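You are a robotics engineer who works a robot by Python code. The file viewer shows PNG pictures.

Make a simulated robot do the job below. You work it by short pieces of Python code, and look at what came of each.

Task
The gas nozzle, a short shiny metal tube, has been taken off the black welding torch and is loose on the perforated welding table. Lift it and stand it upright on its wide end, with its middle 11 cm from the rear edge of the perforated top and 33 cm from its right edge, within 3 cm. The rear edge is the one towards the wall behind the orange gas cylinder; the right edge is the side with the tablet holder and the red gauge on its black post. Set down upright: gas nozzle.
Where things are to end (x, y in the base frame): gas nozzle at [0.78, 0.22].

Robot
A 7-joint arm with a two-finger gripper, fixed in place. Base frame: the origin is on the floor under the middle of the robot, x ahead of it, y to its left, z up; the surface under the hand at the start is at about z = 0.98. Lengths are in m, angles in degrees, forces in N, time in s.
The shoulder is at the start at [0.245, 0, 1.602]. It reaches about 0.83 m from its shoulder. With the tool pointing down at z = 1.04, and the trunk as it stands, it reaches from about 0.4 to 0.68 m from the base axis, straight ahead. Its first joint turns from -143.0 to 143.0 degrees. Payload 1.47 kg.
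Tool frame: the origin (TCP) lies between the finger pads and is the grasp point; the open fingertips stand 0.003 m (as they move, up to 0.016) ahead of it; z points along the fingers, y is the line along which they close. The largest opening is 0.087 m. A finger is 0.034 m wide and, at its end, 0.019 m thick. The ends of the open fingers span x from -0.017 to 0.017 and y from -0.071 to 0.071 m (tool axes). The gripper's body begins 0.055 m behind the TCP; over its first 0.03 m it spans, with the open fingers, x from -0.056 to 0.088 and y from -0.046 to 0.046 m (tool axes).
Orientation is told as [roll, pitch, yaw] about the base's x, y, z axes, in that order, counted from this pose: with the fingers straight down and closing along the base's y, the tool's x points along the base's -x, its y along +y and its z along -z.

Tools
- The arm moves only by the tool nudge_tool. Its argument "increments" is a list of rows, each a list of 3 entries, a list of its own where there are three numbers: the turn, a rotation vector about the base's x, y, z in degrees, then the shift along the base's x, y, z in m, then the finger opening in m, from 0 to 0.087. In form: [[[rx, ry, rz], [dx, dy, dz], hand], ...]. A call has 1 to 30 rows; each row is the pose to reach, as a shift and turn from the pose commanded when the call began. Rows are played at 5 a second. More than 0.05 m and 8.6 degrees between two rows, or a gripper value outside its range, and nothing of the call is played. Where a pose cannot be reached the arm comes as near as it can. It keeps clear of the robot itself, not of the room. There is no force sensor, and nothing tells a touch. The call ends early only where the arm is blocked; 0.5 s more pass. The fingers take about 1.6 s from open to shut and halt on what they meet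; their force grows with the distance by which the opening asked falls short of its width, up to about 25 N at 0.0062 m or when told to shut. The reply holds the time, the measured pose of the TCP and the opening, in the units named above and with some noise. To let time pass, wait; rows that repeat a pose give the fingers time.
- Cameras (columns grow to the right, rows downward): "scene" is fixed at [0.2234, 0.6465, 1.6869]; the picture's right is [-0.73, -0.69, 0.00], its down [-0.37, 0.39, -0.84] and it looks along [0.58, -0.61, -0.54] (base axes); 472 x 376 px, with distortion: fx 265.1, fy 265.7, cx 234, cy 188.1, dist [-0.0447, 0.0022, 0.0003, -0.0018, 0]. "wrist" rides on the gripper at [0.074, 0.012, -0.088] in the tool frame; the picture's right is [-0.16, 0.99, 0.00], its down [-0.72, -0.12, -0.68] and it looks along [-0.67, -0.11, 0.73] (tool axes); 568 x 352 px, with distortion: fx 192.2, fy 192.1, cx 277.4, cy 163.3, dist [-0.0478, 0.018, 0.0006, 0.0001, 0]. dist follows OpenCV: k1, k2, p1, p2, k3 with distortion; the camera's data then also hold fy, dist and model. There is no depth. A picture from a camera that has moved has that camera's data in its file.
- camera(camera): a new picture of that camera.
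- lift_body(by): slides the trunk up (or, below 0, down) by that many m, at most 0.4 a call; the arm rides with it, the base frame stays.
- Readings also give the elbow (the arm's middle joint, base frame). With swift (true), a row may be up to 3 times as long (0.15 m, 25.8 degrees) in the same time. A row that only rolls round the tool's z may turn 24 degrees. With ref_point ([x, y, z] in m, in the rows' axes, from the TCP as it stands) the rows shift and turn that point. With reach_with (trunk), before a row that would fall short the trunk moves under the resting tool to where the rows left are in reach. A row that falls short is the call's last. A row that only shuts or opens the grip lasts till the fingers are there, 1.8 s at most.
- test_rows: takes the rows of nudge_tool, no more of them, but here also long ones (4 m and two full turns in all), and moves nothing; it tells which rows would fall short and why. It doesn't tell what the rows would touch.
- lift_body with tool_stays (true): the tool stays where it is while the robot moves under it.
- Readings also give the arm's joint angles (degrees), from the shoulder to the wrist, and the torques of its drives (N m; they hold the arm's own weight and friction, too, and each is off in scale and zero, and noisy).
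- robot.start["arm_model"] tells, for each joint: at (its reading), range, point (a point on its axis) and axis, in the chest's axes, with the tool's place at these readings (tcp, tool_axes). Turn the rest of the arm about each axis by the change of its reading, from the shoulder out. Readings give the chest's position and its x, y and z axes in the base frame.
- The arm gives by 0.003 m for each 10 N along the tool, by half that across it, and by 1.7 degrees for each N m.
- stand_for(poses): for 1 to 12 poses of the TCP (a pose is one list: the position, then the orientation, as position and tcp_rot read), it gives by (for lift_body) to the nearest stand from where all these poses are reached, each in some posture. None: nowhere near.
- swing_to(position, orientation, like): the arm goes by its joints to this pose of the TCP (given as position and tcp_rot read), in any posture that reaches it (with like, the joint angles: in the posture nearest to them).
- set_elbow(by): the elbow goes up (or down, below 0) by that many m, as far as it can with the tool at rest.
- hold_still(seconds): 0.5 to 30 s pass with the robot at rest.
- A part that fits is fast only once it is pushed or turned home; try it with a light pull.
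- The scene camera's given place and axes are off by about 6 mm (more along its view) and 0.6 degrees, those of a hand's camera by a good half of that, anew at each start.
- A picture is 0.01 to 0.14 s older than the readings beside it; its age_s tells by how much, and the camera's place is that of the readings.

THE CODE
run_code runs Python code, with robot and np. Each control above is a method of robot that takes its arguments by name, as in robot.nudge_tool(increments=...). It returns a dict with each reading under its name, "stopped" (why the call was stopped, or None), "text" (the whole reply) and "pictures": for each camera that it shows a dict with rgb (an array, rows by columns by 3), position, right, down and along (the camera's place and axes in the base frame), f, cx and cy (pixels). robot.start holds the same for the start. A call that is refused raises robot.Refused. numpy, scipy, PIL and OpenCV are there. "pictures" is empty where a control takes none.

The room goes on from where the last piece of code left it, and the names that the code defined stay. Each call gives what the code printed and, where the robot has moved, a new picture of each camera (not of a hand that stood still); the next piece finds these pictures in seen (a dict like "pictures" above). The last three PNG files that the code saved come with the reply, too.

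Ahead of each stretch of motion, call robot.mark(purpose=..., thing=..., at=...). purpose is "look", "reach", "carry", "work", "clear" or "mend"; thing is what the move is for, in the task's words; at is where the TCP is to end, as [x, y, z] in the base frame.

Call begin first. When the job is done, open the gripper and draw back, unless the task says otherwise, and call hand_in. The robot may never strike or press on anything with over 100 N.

Request:
begin()

```text
The code runs in /workdir/runs/start0.
t: 0.0
position: [0.362, -0.2596, 1.1717]
tcp_rot: [0.1, 0.0, 0.1]
finger_gap: 0.087
joint angles: [62.6, 7.0, 35.5, 32.2, 89.3, -39.3, -20.3]
joint torques: [-0.33, 6.87, 1.26, 0.11, 0.1, 0.01, -0.05]
elbow: [0.211, -0.2008, 1.3561]
trunk travel left (down, up): [-0.892, 0.348]
chest position: [0.0007, 0.0001, 1.5161]
chest axes: [[1.0, 0.0004, 0.0], [-0.0004, 1.0, 0.0], [0.0, 0.0, 1.0]]
at 0 s; pictures: scene, wrist
```

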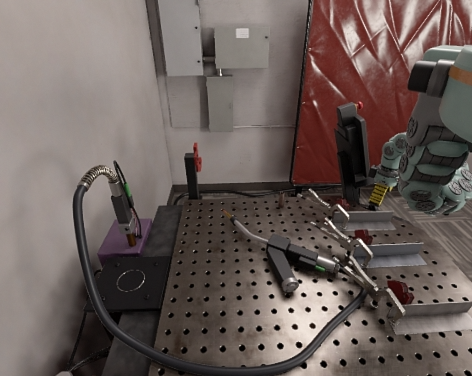

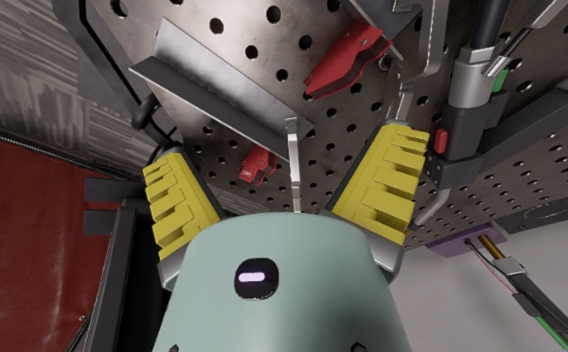

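```python
from PIL import Image
import cv2
print(robot.start.keys())
for k,v in robot.start.items():
    if k!='pictures': print(k, v)
P=robot.start['pictures']
for c in P:
    print(c,{k:v for k,v in P[c].items() if k!='rgb'})
im=Image.fromarray(P['scene']['rgb']); im.resize((472*3,376*3),Image.LANCZOS).save('s.png')
im.crop((220,160,360,260)).resize((1400,1000),Image.BICUBIC).save('s2.png')
Image.fromarray(P['wrist']['rgb']).resize((568*2,352*2),Image.LANCZOS).save('w.png')
```

```text
dict_keys(['stopped', 'text', 't', 'position', 'tcp_rot', 'finger_gap', 'joint angles', 'joint torques', 'elbow', 'trunk travel left (down, up)', 'chest position', 'chest axes', 'pictures', 'arm_model'])
stopped None
text t: 0.0
position: [0.362, -0.2596, 1.1717]
tcp_rot: [0.1, 0.0, 0.1]
finger_gap: 0.087
joint angles: [62.6, 7.0, 35.5, 32.2, 89.3, -39.3, -20.3]
joint torques: [-0.33, 6.87, 1.26, 0.11, 0.1, 0.01, -0.05]
elbow: [0.211, -0.2008, 1.3561]
trunk travel left (down, up): [-0.892, 0.348]
chest position: [0.0007, 0.0001, 1.5161]
chest axes: [[1.0, 0.0004, 0.0], [-0.0004, 1.0, 0.0], [0.0, 0.0, 1.0]]
t 0.0
position [0.362, -0.2596, 1.1717]
tcp_rot [0.1, 0.0, 0.1]
finger_gap 0.087
joint angles [62.6, 7.0, 35.5, 32.2, 89.3, -39.3, -20.3]
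joint torques [-0.33, 6.87, 1.26, 0.11, 0.1, 0.01, -0.05]
elbow [0.211, -0.2008, 1.3561]
trunk travel left (down, up) [-0.892, 0.348]
chest position [0.0007, 0.0001, 1.5161]
chest axes [[1.0, 0.0004, 0.0], [-0.0004, 1.0, 0.0], [0.0, 0.0, 1.0]]
arm_model {'at': [62.55, 7.01, 35.52, 32.24, 89.32, -39.34, -20.27], 'range': [[-141.0, 141.0], [-24.0, 37.0], [-36.0, 36.0], [-17.0, 37.0], [-164.0, 164.0], [-39.0, 39.0], [-172.0, 172.0]], 'point': [[0.245, 0.0, 0.085], [0.2529, -0.0152, -0.0922], [0.2428, -0.0549, -0.1717], [0.2121, -0.2041, -0.1616], [0.2511, -0.2184, -0.1395], [0.3621, -0.2594, -0.1624], [0.3621, -0.2594, -0.2224]], 'axis': [[0.0, 0.0, -1.0], [-2.6623, -1.3828, 0.0], [-0.8605, 1.6567, -0.7175], [-1.7791, 0.6052, 3.5311], [0.8284, -0.3052, 0.4697], [-1.0372, -2.815, 0.0001], [-0.0002, 0.0, -1.0]], 'slides': [False, False, False, False, False, False, False], 'tcp': [0.3621, -0.2594, -0.3448], 'tool_axes': [[-1.0, -0.0007, 0.0002], [-0.0007, 1.0, 0.0], [-0.0002, 0.0, -1.0]]}
scene {'position': array([0.2234, 0.6465, 1.6869]), 'right': array([-0.7256, -0.6881,  0.    ]), 'down': array([-0.3718,  0.392 , -0.8415]), 'along': array([ 0.5791, -0.6106, -0.5402]), 'f': 265.1, 'cx': 234.0, 'cy': 188.1, 'fy': 265.7, 'dist': array([-0.0447,  0.0022,  0.0003, -0.0018,  0.    ]), 'model': 'radial', 'age_s': 0.033}
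wrist {'position': array([ 0.2887, -0.2476,  1.2591]), 'right': array([ 1.555e-01,  9.878e-01, -7.000e-04]), 'down': array([ 0.7249, -0.1136,  0.6795]), 'along': array([ 0.6711, -0.1062, -0.7336]), 'f': 192.2, 'cx': 277.4, 'cy': 163.3, 'fy': 192.1, 'dist': array([-0.0478,  0.018 ,  0.0006,  0.0001,  0.    ]), 'model': 'radial', 'age_s': 0.023}
at 0 s; pictures: s.png, s2.png, w.png
```

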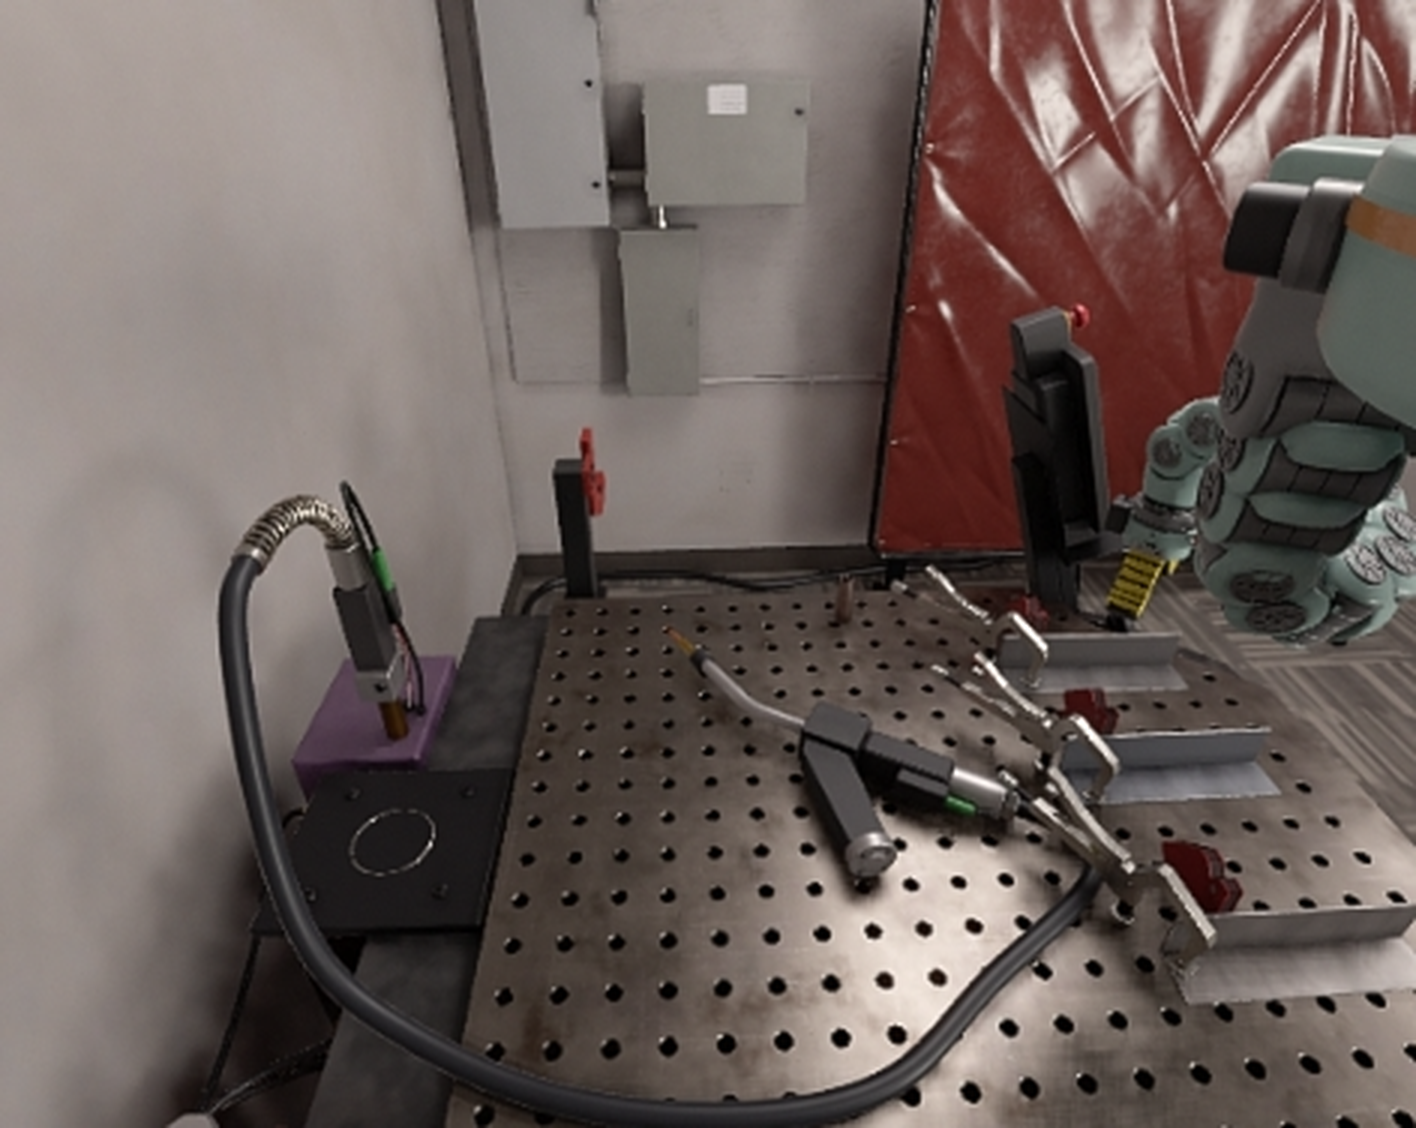

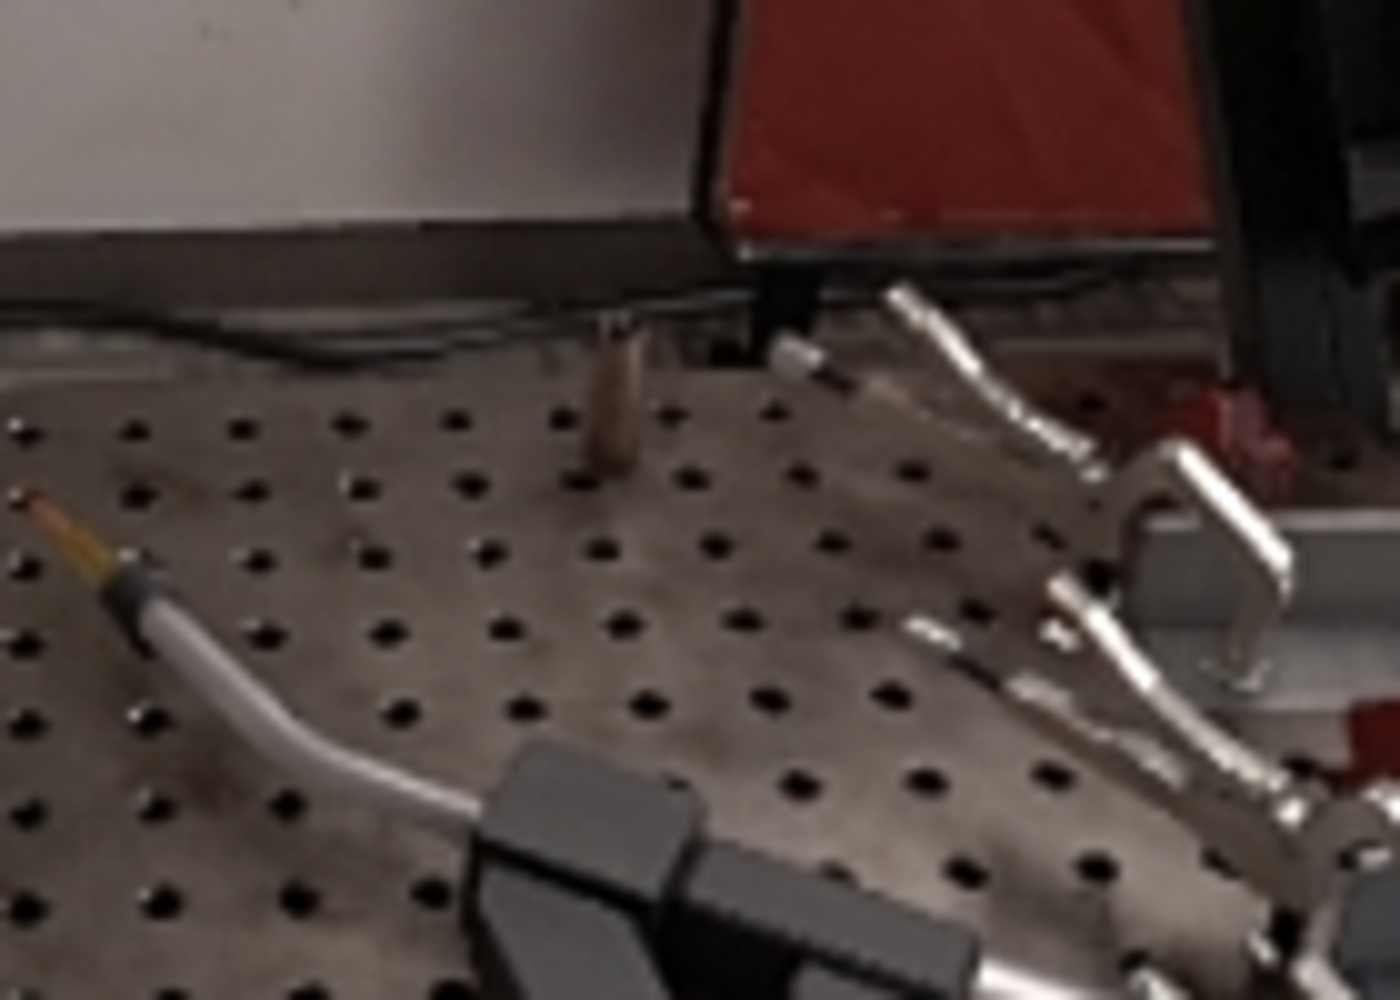

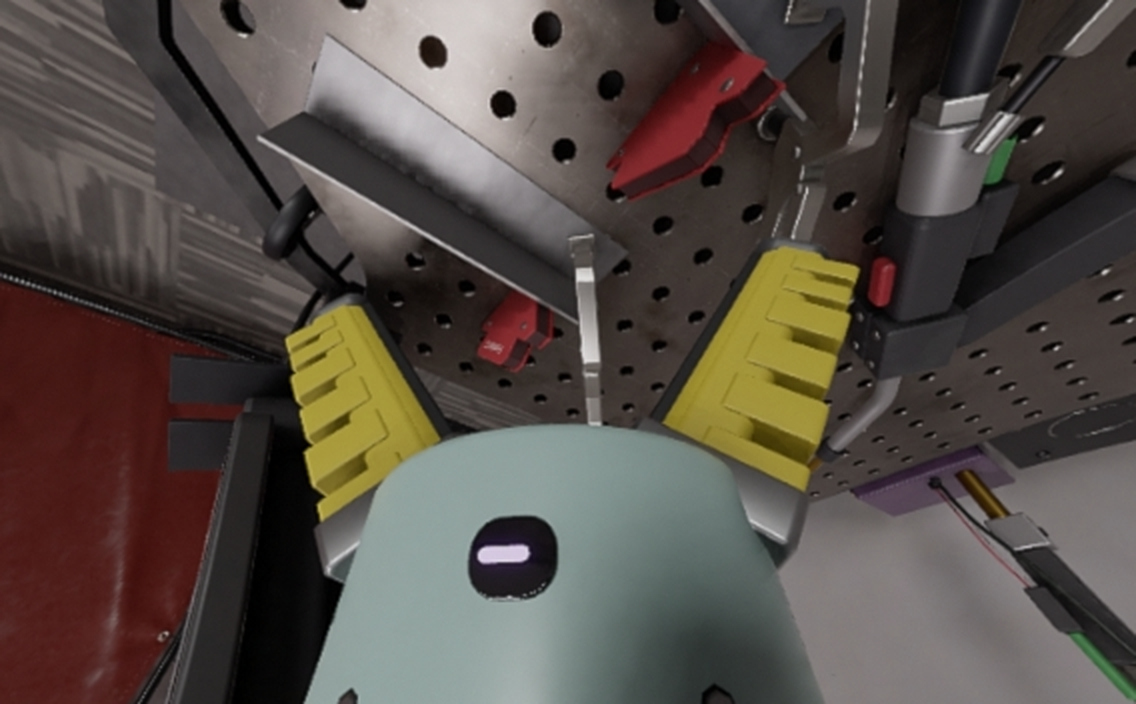

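```python
def K(c): return np.array([[c['f'],0,c['cx']],[0,c.get('fy',c['f']),c['cy']],[0,0,1.]])
def Rm(c): return np.array([c['right'],c['down'],c['along']],float)
def ray(c,u,v):
    p=cv2.undistortPointsIter(np.array([[[u,v]]],float),K(c),np.array(c['dist'],float),None,None,(3,100,1e-9))[0,0]
    d=Rm(c).T@np.array([p[0],p[1],1]); return d/np.linalg.norm(d)
def onz(c,u,v,z):
    d=ray(c,u,v); o=np.array(c['position']); return o+d*(z-o[2])/d[2]
def proj(c,X):
    X=np.atleast_2d(np.array(X,float)); Y=(X-np.array(c['position']))@Rm(c).T
    uv,_=cv2.projectPoints(Y,np.zeros(3),np.zeros(3),K(c),np.array(c['dist'],float)); return uv[:,0]
def ortho(c,z,xr,yr,s=0.001):
    xs=np.arange(xr[1],xr[0],-s); ys=np.arange(yr[1],yr[0],-s)
    X,Y=np.meshgrid(xs,ys,indexing='ij')
    pts=np.stack([X.ravel(),Y.ravel(),np.full(X.size,z)],1)
    Yc=(pts-np.array(c['position']))@Rm(c).T
    x=Yc[:,0]/Yc[:,2]; y=Yc[:,1]/Yc[:,2]; r2=x*x+y*y; k1,k2,p1,p2,k3=c['dist']
    f=1+k1*r2+k2*r2*r2
    u=(x*f+2*p1*x*y+p2*(r2+2*x*x))*c['f']+c['cx']; v=(y*f+p1*(r2+2*y*y)+2*p2*x*y)*c['fy']+c['cy']
    bad=(Yc[:,2]<0.02)|(r2>6); u[bad]=-10; v[bad]=-10
    return cv2.remap(c['rgb'],u.reshape(X.shape).astype(np.float32),v.reshape(X.shape).astype(np.float32),cv2.INTER_CUBIC)
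S0=P['scene']; W0=P['wrist']
print('base',onz(S0,281.3,207,0.98), onz(S0,281.3,206,0.98))
print('target px',proj(S0,[0.78,0.22,0.98]))
o=ortho(S0,0.98,(0.1,1.3),(-0.7,0.7)).copy()
for x in np.arange(0.2,1.3,0.1):
    r=int(round((1.3-x)*1000)); cv2.line(o,(0,r),(20,r),(0,255,0),1); cv2.putText(o,'%.1f'%x,(22,r+4),0,0.5,(0,255,0))
for y in np.arange(-0.6,0.7,0.1):
    r=int(round((0.7-y)*1000)); cv2.line(o,(r,0),(r,20),(0,255,0),1); cv2.putText(o,'%.1f'%y,(r-12,34),0,0.5,(0,255,0))
cv2.circle(o,(480,520),30,(0,255,255),1)
Image.fromarray(o).save('o.png')
Image.fromarray(S0['rgb']).crop((266,183,298,215)).resize((960,960),Image.BICUBIC).save('n.png')
```

```text
base [ 0.72136651 -0.18474045  0.98      ] [ 0.72568034 -0.1909092   0.98      ]
target px [[203.70151459 248.75909872]]
at 0 s; pictures: o.png, n.png
```

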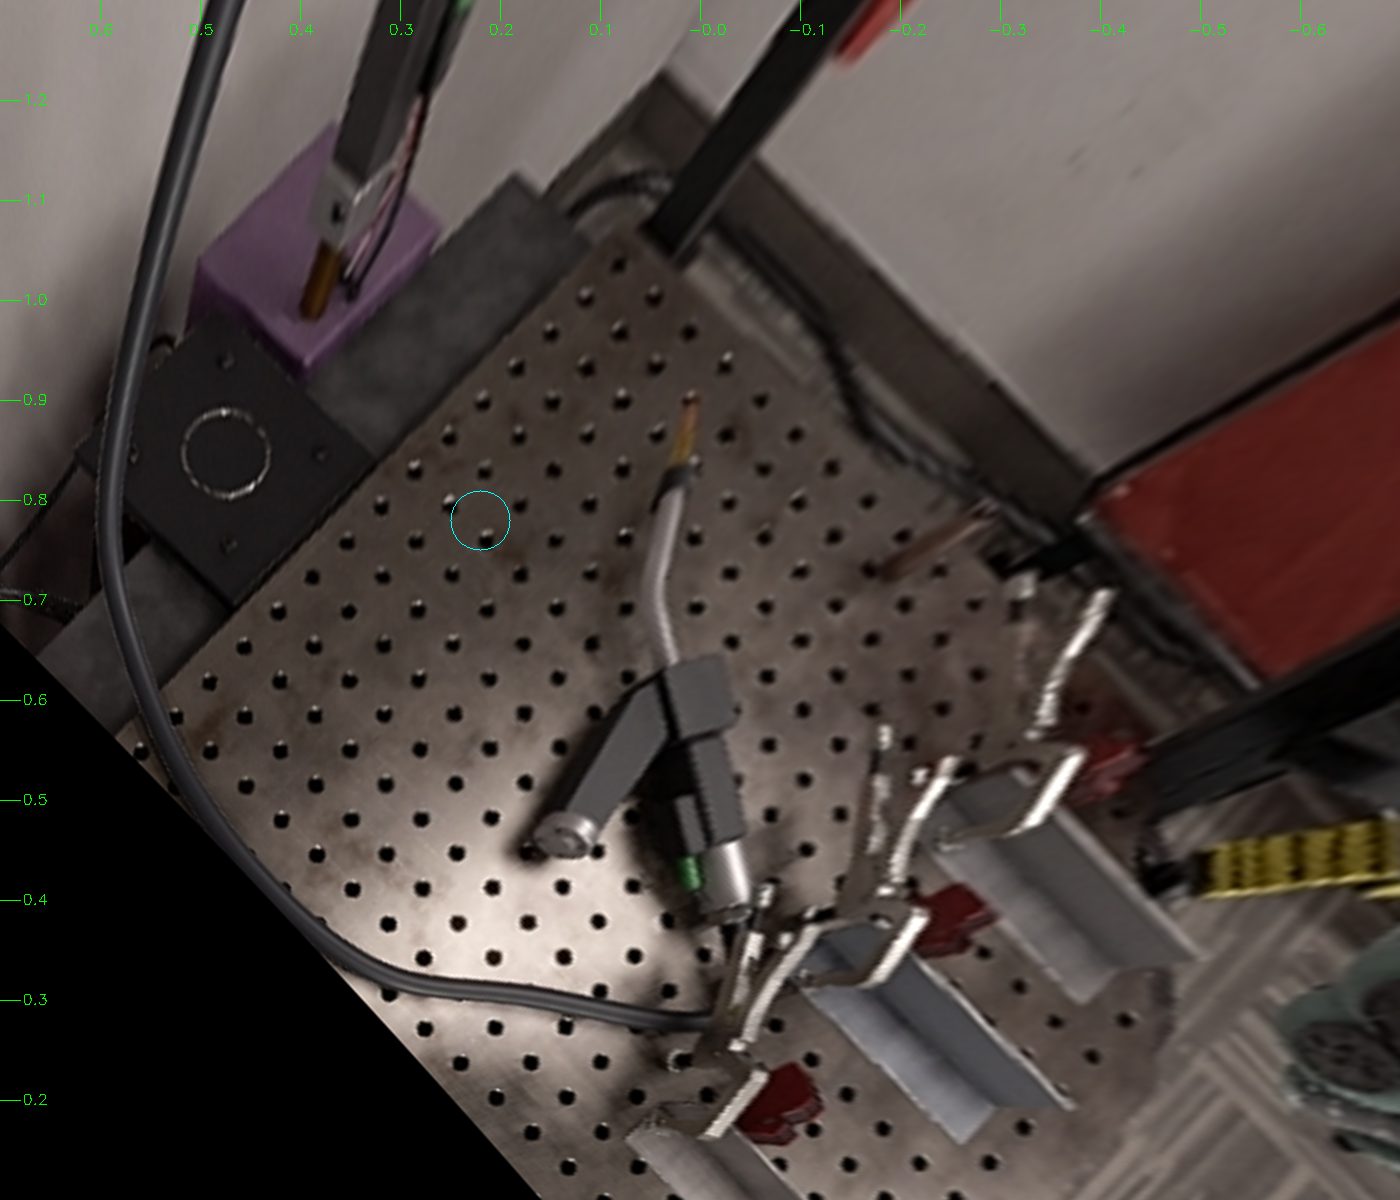

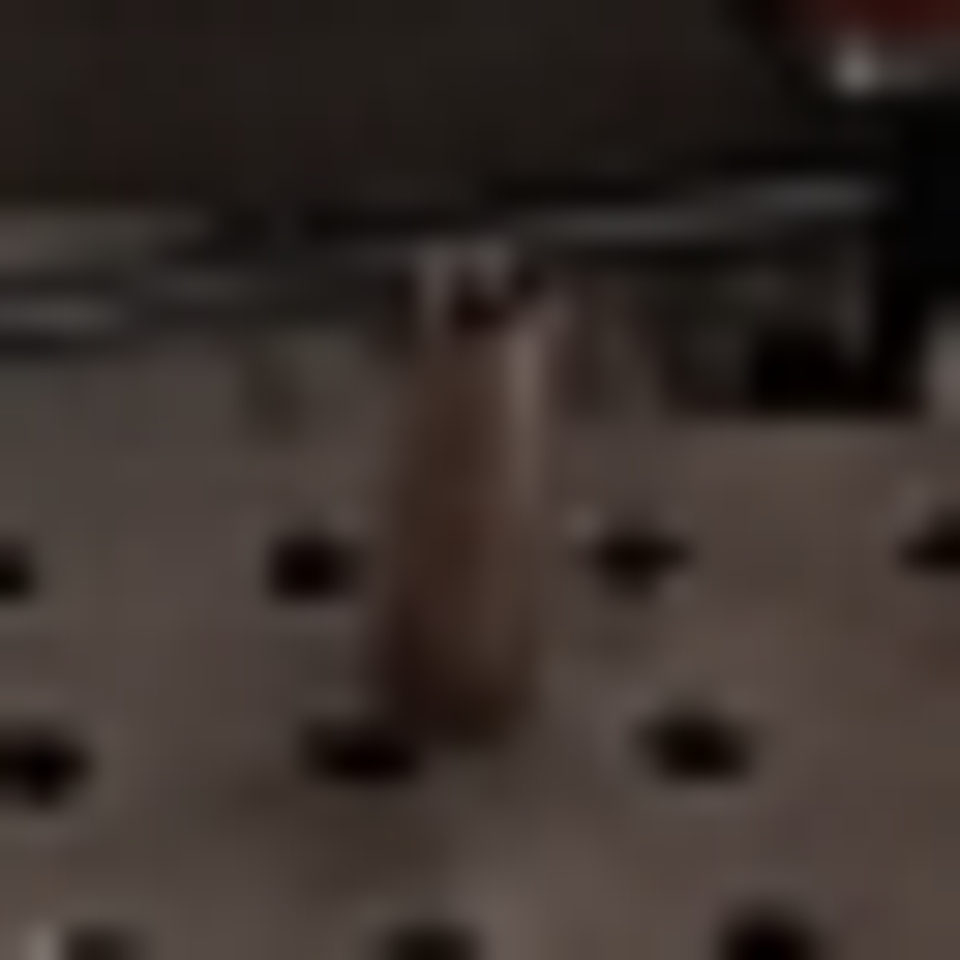

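```python
from scipy import ndimage as ndi
from scipy.optimize import least_squares
def holes(c,sig=(1.0,4.0),thr=0.35):
    g=c['rgb'].astype(float).mean(2)
    a=ndi.gaussian_filter(g,sig[0]); b=ndi.median_filter(g,size=int(sig[1]*4)+1)
    d=(b-a)/(b+5)
    lab,n=ndi.label(d>thr); out=[]
    for i in range(1,n+1):
        m=lab==i; 
        ys,xs=np.nonzero(m); w=d[m]
        out.append((np.sum(xs*w)/w.sum(),np.sum(ys*w)/w.sum(),m.sum(),np.ptp(xs)+1,np.ptp(ys)+1))
    return np.array(out)
H=holes(S0,(0.7,3),0.35)
H=H[(H[:,2]>=3)&(H[:,2]<60)&(H[:,3]<11)&(H[:,4]<9)&(H[:,1]>200)]
XY=np.array([onz(S0,u,v,0.98)[:2] for u,v in H[:,:2]])
# initial grid from ortho
def g2xy(p,ij):
    c,s=np.cos(p[2]),np.sin(p[2]); return p[:2]+p[3]*(ij[:,:1]*np.array([c,s])+ij[:,1:]*np.array([-s,c]))
p=np.array([0.760,0.214,np.radians(135),0.049])
for rad in (0.12,0.2,0.3,0.5,0.7,0.7):
    c,s=np.cos(p[2]),np.sin(p[2]); d=XY-p[:2]
    ij=np.round(np.stack([d@[c,s],d@[-s,c]],1)/p[3]); e=np.linalg.norm(g2xy(p,ij)-XY,axis=1)
    ok=(e<0.008)&(np.linalg.norm(d,axis=1)<rad)
    p=least_squares(lambda q:(g2xy(q,ij[ok])-XY[ok]).ravel(),p).x
    print(ok.sum(),p[:2],np.degrees(p[2]),p[3],e[ok].mean())
SH=H[ok,:2]; SIJ=ij[ok]; pS=p.copy()
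print(SIJ.min(0),SIJ.max(0))
Hw=holes(W0,(1.0,8),0.45)
Hw=Hw[(Hw[:,2]>=10)&(Hw[:,2]<400)&(Hw[:,3]<25)&(Hw[:,4]<25)]
im=cv2.resize(W0['rgb'],None,fx=2,fy=2,interpolation=cv2.INTER_CUBIC)
for k,h in enumerate(Hw):
    cv2.circle(im,(int(h[0]*2+.5),int(h[1]*2+.5)),2,(0,255,0),-1); cv2.putText(im,str(k),(int(h[0]*2)+6,int(h[1]*2)),0,0.5,(0,255,0))
    print(k,h[:2].round(1),onz(W0,h[0],h[1],0.98)[:2].round(4))
Image.fromarray(im).save('w.png')
```

```text
21 [0.75829544 0.21429055] 136.02866731493356 0.04881300444811567 0.0022801802641479584
41 [0.75827474 0.2142351 ] 135.7980661009363 0.04874339909377096 0.0010683084841045173
75 [0.75824931 0.21411387] 135.76312116310268 0.048852514368359114 0.0012878433381946655
143 [0.75858027 0.21373506] 135.88486770661603 0.04904950136339608 0.0021325548414017213
169 [0.7585187  0.21371475] 135.95912365433665 0.04915272606893257 0.0021737738606140986
170 [0.75849829 0.2137152 ] 135.9714609384005 0.04915263087393791 0.0021313881358869893
[ -6. -10.] [ 9. 14.]
0 [116.9   7.4] [ 0.2733 -0.4325]
1 [176.5   1.3] [ 0.2793 -0.3619]
2 [332.5   4.9] [ 0.3103 -0.1877]
3 [272.7  14.3] [ 0.3086 -0.2565]
4 [417.4  21.9] [ 0.3415 -0.0863]
5 [215.9  25.6] [ 0.3084 -0.3261]
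6 [565.8  29.5] [0.3809 0.0876]
7 [504.1  35.1] [0.3728 0.0237]
8 [304.5  42.2] [ 0.3431 -0.2217]
9 [379.2  41.2] [ 0.3556 -0.1279]
10 [473.  45.] [ 0.3779 -0.0074]
11 [444.8  46.5] [ 0.374  -0.0425]
12 [251.1  51.7] [ 0.3432 -0.291 ]
13 [455.8  55.3] [ 0.3872 -0.0235]
14 [360.2  57.1] [ 0.3712 -0.1496]
15 [387.3  61.7] [ 0.3822 -0.1125]
16 [513.3  63.5] [0.4105 0.0574]
17 [281.5  74.4] [ 0.3777 -0.2561]
18 [450.6  75.7] [ 0.4142 -0.0185]
19 [522.   85.6] [0.4456 0.0903]
20 [355.6  87.7] [ 0.4125 -0.1513]
21 [497.   92.8] [0.4515 0.0622]
22 [444.3 100.5] [ 0.4526 -0.0115]
23 [306.5  96.1] [ 0.4147 -0.2234]
24 [421.3  99.8] [ 0.4461 -0.0478]
25 [375.7 105.8] [ 0.4463 -0.1167]
26 [330.7 111.9] [ 0.4466 -0.1866]
27 [436.4 116.5] [ 0.4804 -0.0127]
28 [438.1 125.5] [ 0.4992 -0.0028]
29 [350.8 127.4] [ 0.4811 -0.1519]
30 [206.  129.8] [ 0.4476 -0.3968]
31 [310.5 133.1] [ 0.4825 -0.2203]
32 [448.9 137.1] [0.528 0.027]
33 [  6.5 135. ] [ 0.4012 -0.7525]
34 [186.4 146. ] [ 0.4749 -0.4471]
35 [232.5 142.4] [ 0.4807 -0.36  ]
36 [329.7 146.2] [ 0.5166 -0.1866]
37 [196.5 147.4] [ 0.481  -0.4298]
38 [553.8 147.5] [0.5836 0.2284]
39 [271.2 155.5] [ 0.5221 -0.2966]
40 [347.8 157.7] [ 0.5504 -0.151 ]
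41 [221.1 158.7] [ 0.5151 -0.3943]
42 [465.4 158.6] [0.5892 0.0837]
43 [559.9 159.3] [0.6187 0.2631]
44 [426.3 165. ] [0.5955 0.0114]
45 [311.7 161.8] [ 0.5506 -0.2208]
46 [516.6 163.5] [0.6194 0.1933]
47 [197.1 167.1] [ 0.5292 -0.4509]
48 [278.4 165.8] [ 0.551  -0.2872]
49 [404.4 169.7] [ 0.6027 -0.0301]
50 [565.3 169.8] [0.6536 0.2972]
51 [328.8 171.8] [ 0.5841 -0.1866]
52 [211.4 173.3] [ 0.5509 -0.429 ]
53 [487.6 176.3] [0.6529 0.1588]
54 [131. 179.] [ 0.5404 -0.613 ]
55 [232.6 182.6] [ 0.5858 -0.3939]
56 [312.8 184.7] [ 0.6199 -0.2206]
57 [138.9 193.6] [ 0.59   -0.6287]
58 [281.5 187.7] [ 0.6194 -0.2905]
59 [397.  192.3] [ 0.6787 -0.0254]
60 [251.7 190.8] [ 0.6198 -0.3593]
61 [327.7 192.8] [ 0.654  -0.1873]
62 [285.2 205.8] [ 0.6901 -0.2912]
63 [169.  211.4] [ 0.6701 -0.5967]
64 [305.6 211.2] [ 0.722  -0.2423]
65 [385.4 219.1] [ 0.7982 -0.0256]
66 [142.5 221.4] [ 0.7067 -0.7014]
67 [411.  223.2] [0.8345 0.0539]
68 [179.6 232.4] [ 0.7812 -0.6268]
69 [489.  248.5] [1.064  0.3861]
70 [467.4 241.6] [0.9935 0.283 ]
71 [157.9 247.8] [ 0.8744 -0.7597]
72 [387.5 274.3] [1.29   0.0937]
73 [515.8 278.6] [1.4407 0.6985]
74 [129.6 281.2] [ 1.2125 -1.1304]
75 [128.2 293.6] [ 1.4276 -1.3034]
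76 [528.9 297.9] [1.8291 0.9969]
77 [165.5 297.7] [ 1.5407 -1.1354]
78 [125.7 310.2] [ 1.8652 -1.661 ]
79 [121.9 331.1] [ 3.0325 -2.621 ]
80 [355.9 346.2] [6.2685 0.5705]
81 [119.  347.6] [ 5.8717 -4.9482]
82 [174.  348.6] [ 6.6042 -3.9603]
at 0 s; pictures: w.png
```

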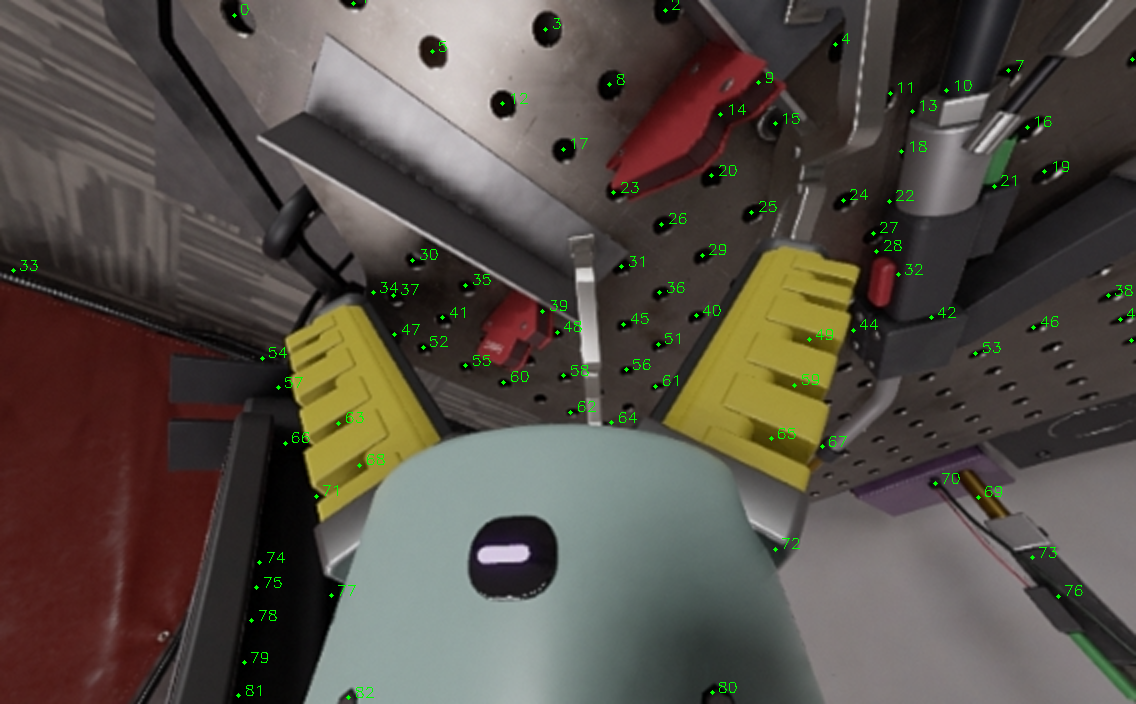

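```python
from scipy.spatial.transform import Rotation as Rot
idx=[3,5,8,12,17,20,24,25,26,29,30,35,36,40,41,45,46,51,52,53,55,56,58,60,61,62,16,19,38,43]
WH=Hw[idx,:2]; WXY=np.array([onz(W0,u,v,0.98)[:2] for u,v in WH])
c,s=np.cos(pS[2]),np.sin(pS[2]); d=WXY-pS[:2]
f=np.stack([d@[c,s],d@[-s,c]],1)/pS[3]; print(f.round(2))
WIJ=np.round(f)
def adj(c,e):
    c=dict(c); R=Rot.from_rotvec(e[3:]).as_matrix()
    c['position']=np.array(c['position'])+e[:3]
    for k in('right','down','along'): c[k]=R@np.array(c[k])
    return c
def G(p,ij): 
    xy=g2xy(p,ij); return np.c_[xy,np.full(len(xy),p[4])]
def res(q,pitch=None):
    p=q[:5]; es=q[5:11]; ew=q[11:17]
    r=[(proj(adj(S0,es),G(p,SIJ))-SH).ravel()/0.5,(proj(adj(W0,ew),G(p,WIJ))-WH).ravel()/0.7,es[:3]/0.005,es[3:]/np.radians(0.45),ew[:3]/0.003,ew[3:]/np.radians(0.3)]
    if pitch: r.append([(p[3]-pitch)/1e-5])
    return np.concatenate(r)
for pitch in (None,0.05):
    q=np.r_[pS,0.98,np.zeros(12)]
    o=least_squares(res,q,args=(pitch,),loss='soft_l1',x_scale=0.01); q=o.x
    print(pitch,o.cost,q[:2],np.degrees(q[2]),q[3:5],'\n',q[5:8].round(4),np.degrees(q[8:11]).round(2),q[11:14].round(4),np.degrees(q[14:]).round(2))
    Sc=adj(S0,q[5:11])
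    b=onz(Sc,281.1,205.8,q[4]); print('nozzle base',b)
    for h in (0.06,0.07,0.075,0.08): print(h,proj(Sc,b+[0,0,h]))
```

```text
[[-0.07 13.24]
 [-1.05 14.26]
 [-0.08 12.24]
 [-1.06 13.26]
 [-1.07 12.26]
 [-0.1  10.23]
 [ 0.87  8.24]
 [-0.11  9.25]
 [-1.1  10.26]
 [-1.11  9.27]
 [-4.09 13.33]
 [-4.05 12.32]
 [-2.12  9.28]
 [-2.11  8.28]
 [-5.04 12.34]
 [-3.1   9.3 ]
 [ 1.75  2.27]
 [-3.11  8.32]
 [-6.05 12.34]
 [ 0.77  2.3 ]
 [-6.07 11.33]
 [-4.11  8.31]
 [-5.1   9.34]
 [-6.07 10.34]
 [-4.14  7.34]
 [-6.14  8.35]
 [ 2.88  7.21]
 [ 2.83  6.23]
 [ 2.77  2.26]
 [ 2.74  1.25]]
None 66.92252877002778 [0.76768758 0.20335602] 135.14302216490051 [0.04984025 0.97659714] 
 [-0.0023 -0.0004  0.0006] [ 0.03 -0.65 -0.53] [ 0.0008  0.0002 -0.0002] [ 0.06 -0.31  0.03]
nozzle base [ 0.73161986 -0.20730674  0.97659714]
0.06 [[282.2671582  194.75900703]]
0.07 [[282.46886785 192.86304112]]
0.075 [[282.5703141  191.90852169]]
0.08 [[282.67215715 190.94960893]]
0.05 67.06401657627151 [0.76926327 0.20404872] 135.14381645928702 [0.04999983 0.97530373] 
 [-0.0025  0.0016  0.0015] [ 0.03 -0.65 -0.53] [ 0.0008 -0.0006 -0.0005] [ 0.06 -0.31  0.03]
nozzle base [ 0.73308063 -0.20790844  0.97530373]
0.06 [[282.26260333 194.79493629]]
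0.07 [[282.46351531 192.90534151]]
0.075 [[282.56455845 191.95405054]]
0.08 [[282.66599552 190.99839521]]
at 0 s; pictures: none, as the robot has not moved
```

```python
q=least_squares(res,np.r_[pS,0.98,np.zeros(12)],args=(None,),loss='soft_l1',x_scale=0.01).x
PG=q[:5]; ES=q[5:11]; EW=q[11:17]; Sc=adj(S0,ES); ZT=PG[4]
o=ortho(Sc,ZT,(0.3,1.2),(-0.6,0.6)).copy()
for x in np.arange(0.4,1.2,0.1):
    r=int(round((1.2-x)*1000)); cv2.line(o,(0,r),(20,r),(0,255,0),1); cv2.putText(o,'%.1f'%x,(22,r+4),0,0.5,(0,255,0))
for y in np.arange(-0.5,0.6,0.1):
    r=int(round((0.6-y)*1000)); cv2.line(o,(r,0),(r,20),(0,255,0),1); cv2.putText(o,'%.1f'%y,(r-12,34),0,0.5,(0,255,0))
cv2.circle(o,(380,420),30,(0,255,255),1)
o=np.clip(255*(o/255.)**0.7,0,255).astype(np.uint8)
Image.fromarray(o).save('o.png')
for pitch in (0,-10,-20,-30):
    for nm,ps in (('pick',[[0.732,-0.207,1.02,0,pitch,0]]),('place',[[0.78,0.22,1.02,0,pitch,0]]),('all',[[0.732,-0.207,1.02,0,pitch,0],[0.78,0.22,1.02,0,pitch,0],[0.732,-0.207,1.13,0,pitch,0],[0.78,0.22,1.13,0,pitch,0]])):
        try:
            r=robot.stand_for(poses=ps); print(pitch,nm,r['text'])
        except Exception as e: print(pitch,nm,e)
```

```text
0 pick by: None
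0 place by: None
0 all by: None
-10 pick by: -0.3
-10 place by: None
-10 all by: None
-20 pick by: -0.2
-20 place by: None
-20 all by: None
-30 pick by: -0.2
-30 place by: -0.3
-30 all by: -0.3
at 0 s; pictures: scene, wrist, o.png
```

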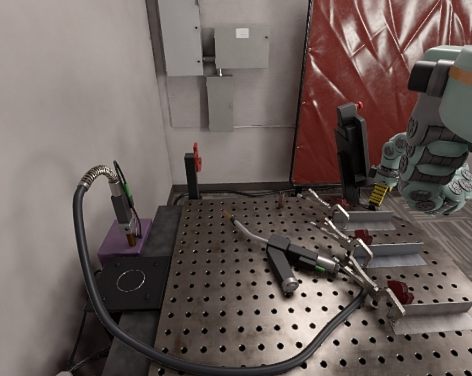

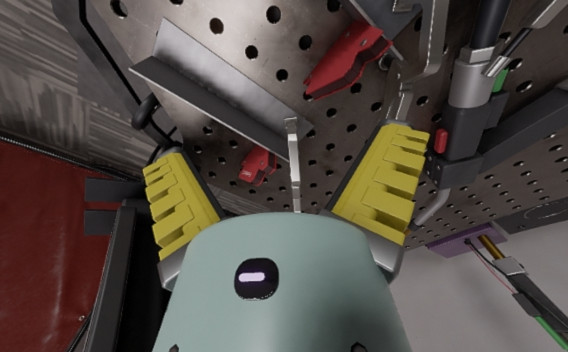

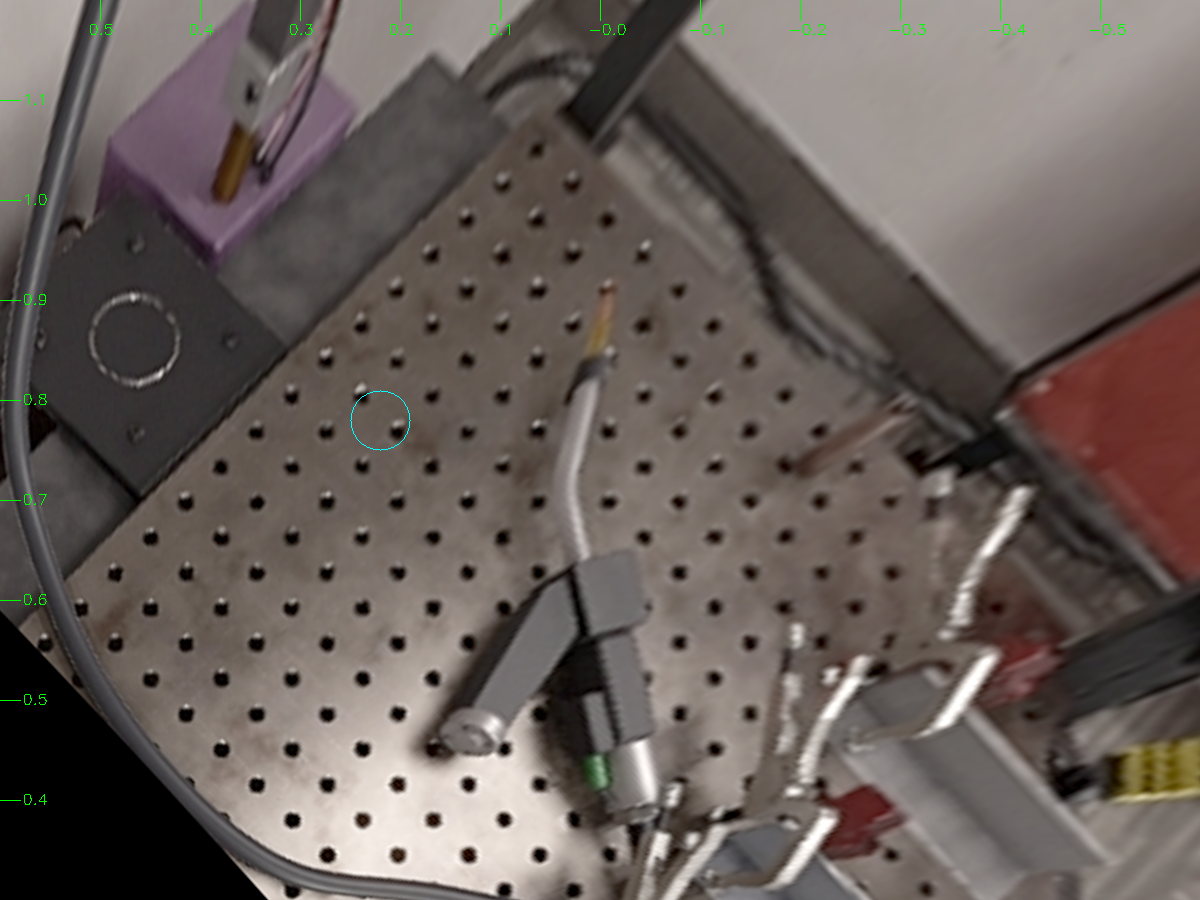

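```python
AM=robot.start['arm_model']
A_at=np.array(AM['at']); A_pt=np.array(AM['point']); A_ax=np.array(AM['axis']); A_rg=np.array(AM['range'])
R_def=np.array([[-1,0,0],[0,1,0],[0,0,-1.]]).T
def rpy2R(r): return Rot.from_euler('xyz',r,degrees=True).as_matrix()@R_def
def R2rpy(R): return Rot.from_matrix(R@R_def.T).as_euler('xyz',degrees=True)
def fk(qd,cz=1.5161):
    R=np.eye(3); t=np.array([0.0007,0.0001,cz]); pts=[]
    for i in range(7):
        pts.append(R@A_pt[i]+t)
        Ri=Rot.from_rotvec(A_ax[i]*np.radians(qd[i]-A_at[i])).as_matrix()
        t=t+R@(A_pt[i]-Ri@A_pt[i]); R=R@Ri
    return R@np.array(AM['tcp'])+t, R@np.array(AM['tool_axes']).T, np.array(pts)
def ik(p,R,cz,q0,w=1e-4):
    def f(qd):
        a,b,_=fk(qd,cz); return np.r_[a-p,0.2*Rot.from_matrix(b@R.T).as_rotvec(),w*np.radians(qd-q0)*np.linalg.norm(A_ax,axis=1)]
    o=least_squares(f,np.clip(q0,A_rg[:,0]+1e-3,A_rg[:,1]-1e-3),bounds=(A_rg[:,0],A_rg[:,1]))
    return o.x,np.linalg.norm(o.fun[:6])
a,b,pts=fk(A_at); print(a,pts)
im=cv2.resize(S0['rgb'],None,fx=3,fy=3,interpolation=cv2.INTER_CUBIC)
for u,v in proj(Sc,np.vstack([pts,a])): cv2.circle(im,(int(u*3+1),int(v*3+1)),5,(0,255,0),-1)
Image.fromarray(im).save('s.png')
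Image.fromarray(S0['rgb']).crop((280,170,420,320)).resize((1120,1200),Image.BICUBIC).save('s2.png')
for pitch in (-30,-40,-50):
  for nm,p,yaw in (('pick',[0.732,-0.207,1.02],-23),('place',[0.78,0.227,1.02],23)):
    for dz in (0,-0.1,-0.15,-0.2,-0.25,-0.3):
        qq,e=ik(np.array(p),rpy2R([0,pitch,yaw]),1.5161+dz,A_at)
        print(pitch,nm,dz,qq.round(0),round(e,4),fk(qq,1.5161+dz)[2][[3,5]].round(2).tolist())
```

```text
[ 0.3628 -0.2593  1.1713] [[ 2.4570e-01  1.0000e-04  1.6011e+00]
 [ 2.5360e-01 -1.5100e-02  1.4239e+00]
 [ 2.4350e-01 -5.4800e-02  1.3444e+00]
 [ 2.1280e-01 -2.0400e-01  1.3545e+00]
 [ 2.5180e-01 -2.1830e-01  1.3766e+00]
 [ 3.6280e-01 -2.5930e-01  1.3537e+00]
 [ 3.6280e-01 -2.5930e-01  1.2937e+00]]
-30 pick 0 [  9.   8.   7.  15.   8. -16.   9.] 0.099 [[0.43, -0.08, 1.3], [0.56, -0.13, 1.22]]
-30 pick -0.1 [ 11.  12.   8.  15.   9. -20.   5.] 0.0559 [[0.45, -0.09, 1.24], [0.59, -0.14, 1.18]]
-30 pick -0.15 [ 11.  14.   8.  15.   9. -22.   4.] 0.0421 [[0.46, -0.1, 1.22], [0.6, -0.15, 1.18]]
-30 pick -0.2 [ 11.  17.   8.  15.   9. -25.   3.] 0.0337 [[0.46, -0.1, 1.2], [0.61, -0.15, 1.17]]
-30 pick -0.25 [ 11.  19.   8.  15.   8. -27.   3.] 0.0307 [[0.46, -0.1, 1.17], [0.61, -0.16, 1.17]]
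-30 pick -0.3 [ 11.  22.   8.  15.   7. -29.   2.] 0.0325 [[0.46, -0.1, 1.15], [0.61, -0.15, 1.17]]
-30 place 0 [-37.   9.   7.  15.   7. -15.   9.] 0.1413 [[0.44, 0.08, 1.31], [0.56, 0.14, 1.23]]
-30 place -0.1 [-36.  12.   8.  15.   8. -19.   6.] 0.1 [[0.45, 0.08, 1.25], [0.59, 0.15, 1.19]]
-30 place -0.15 [-35.  14.   8.  15.   8. -21.   5.] 0.0862 [[0.46, 0.09, 1.22], [0.6, 0.15, 1.18]]
-30 place -0.2 [-35.  17.   8.  15.   8. -23.   4.] 0.0772 [[0.47, 0.09, 1.19], [0.61, 0.16, 1.17]]
-30 place -0.25 [-35.  19.   8.  15.   7. -25.   3.] 0.0732 [[0.47, 0.09, 1.17], [0.61, 0.16, 1.16]]
-30 place -0.3 [-35.  21.   8.  15.   7. -27.   2.] 0.0738 [[0.47, 0.09, 1.14], [0.61, 0.16, 1.15]]
-40 pick 0 [  8.   7.   7.  15.   5. -13.  12.] 0.0911 [[0.43, -0.08, 1.3], [0.55, -0.13, 1.2]]
-40 pick -0.1 [ 10.  11.   8.  15.   8. -17.   7.] 0.0426 [[0.45, -0.09, 1.23], [0.58, -0.14, 1.17]]
-40 pick -0.15 [ 11.  14.   8.  15.   8. -19.   5.] 0.026 [[0.45, -0.1, 1.21], [0.6, -0.15, 1.16]]
-40 pick -0.2 [ 11.  16.   8.  15.   8. -22.   4.] 0.0154 [[0.46, -0.1, 1.19], [0.61, -0.15, 1.16]]
-40 pick -0.25 [ 11.  19.   8.  15.   8. -25.   3.] 0.0107 [[0.46, -0.1, 1.16], [0.61, -0.16, 1.16]]
-40 pick -0.3 [ 11.  21.   8.  15.   7. -27.   2.] 0.0114 [[0.46, -0.1, 1.14], [0.61, -0.16, 1.15]]
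-40 place 0 [-37.   8.   7.  15.   5. -13.  12.] 0.1335 [[0.43, 0.08, 1.3], [0.56, 0.13, 1.22]]
-40 place -0.1 [-36.  12.   8.  15.   7. -16.   7.] 0.0878 [[0.45, 0.08, 1.24], [0.58, 0.15, 1.18]]
-40 place -0.15 [-36.  14.   8.  15.   7. -18.   6.] 0.0717 [[0.46, 0.09, 1.21], [0.6, 0.15, 1.16]]
-40 place -0.2 [-35.  16.   8.  15.   7. -20.   4.] 0.0607 [[0.46, 0.09, 1.18], [0.61, 0.15, 1.15]]
-40 place -0.25 [-35.  18.   8.  15.   7. -22.   3.] 0.055 [[0.47, 0.09, 1.16], [0.61, 0.16, 1.15]]
-40 place -0.3 [-35.  20.   8.  15.   7. -24.   3.] 0.0543 [[0.47, 0.09, 1.13], [0.61, 0.16, 1.14]]
-50 pick 0 [  7.   6.   7.  15.   1. -10.  17.] 0.0877 [[0.42, -0.08, 1.29], [0.54, -0.12, 1.19]]
-50 pick -0.1 [ 10.  10.   8.  15.   5. -13.  10.] 0.0337 [[0.44, -0.09, 1.22], [0.57, -0.14, 1.15]]
-50 pick -0.15 [ 10.  12.   8.  15.   7. -15.   7.] 0.0139 [[0.45, -0.09, 1.2], [0.59, -0.15, 1.14]]
-50 pick -0.2 [ 11.  15.   8.  15.   8. -18.   4.] 0.0001 [[0.46, -0.1, 1.17], [0.6, -0.15, 1.14]]
-50 pick -0.25 [  3.  14.  20.  19.  26. -24.   8.] 0.0 [[0.45, -0.1, 1.13], [0.6, -0.15, 1.14]]
-50 pick -0.3 [  3.  16.  21.  19.  27. -27.   7.] 0.0 [[0.45, -0.11, 1.11], [0.6, -0.15, 1.14]]
-50 place 0 [-38.   7.   7.  15.   2. -10.  15.] 0.1295 [[0.43, 0.08, 1.3], [0.55, 0.13, 1.21]]
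-50 place -0.1 [-37.  11.   8.  15.   5. -13.  10.] 0.0796 [[0.45, 0.08, 1.23], [0.58, 0.14, 1.16]]
-50 place -0.15 [-36.  13.   8.  15.   6. -15.   8.] 0.0609 [[0.46, 0.09, 1.2], [0.59, 0.15, 1.15]]
-50 place -0.2 [-35.  15.   8.  15.   6. -17.   6.] 0.0473 [[0.46, 0.09, 1.17], [0.6, 0.15, 1.14]]
-50 place -0.25 [-35.  17.   8.  15.   7. -19.   4.] 0.0393 [[0.47, 0.09, 1.15], [0.61, 0.16, 1.13]]
-50 place -0.3 [-35.  19.   8.  15.   6. -21.   3.] 0.0367 [[0.47, 0.09, 1.13], [0.61, 0.16, 1.12]]
at 0 s; pictures: s.png, s2.png
```

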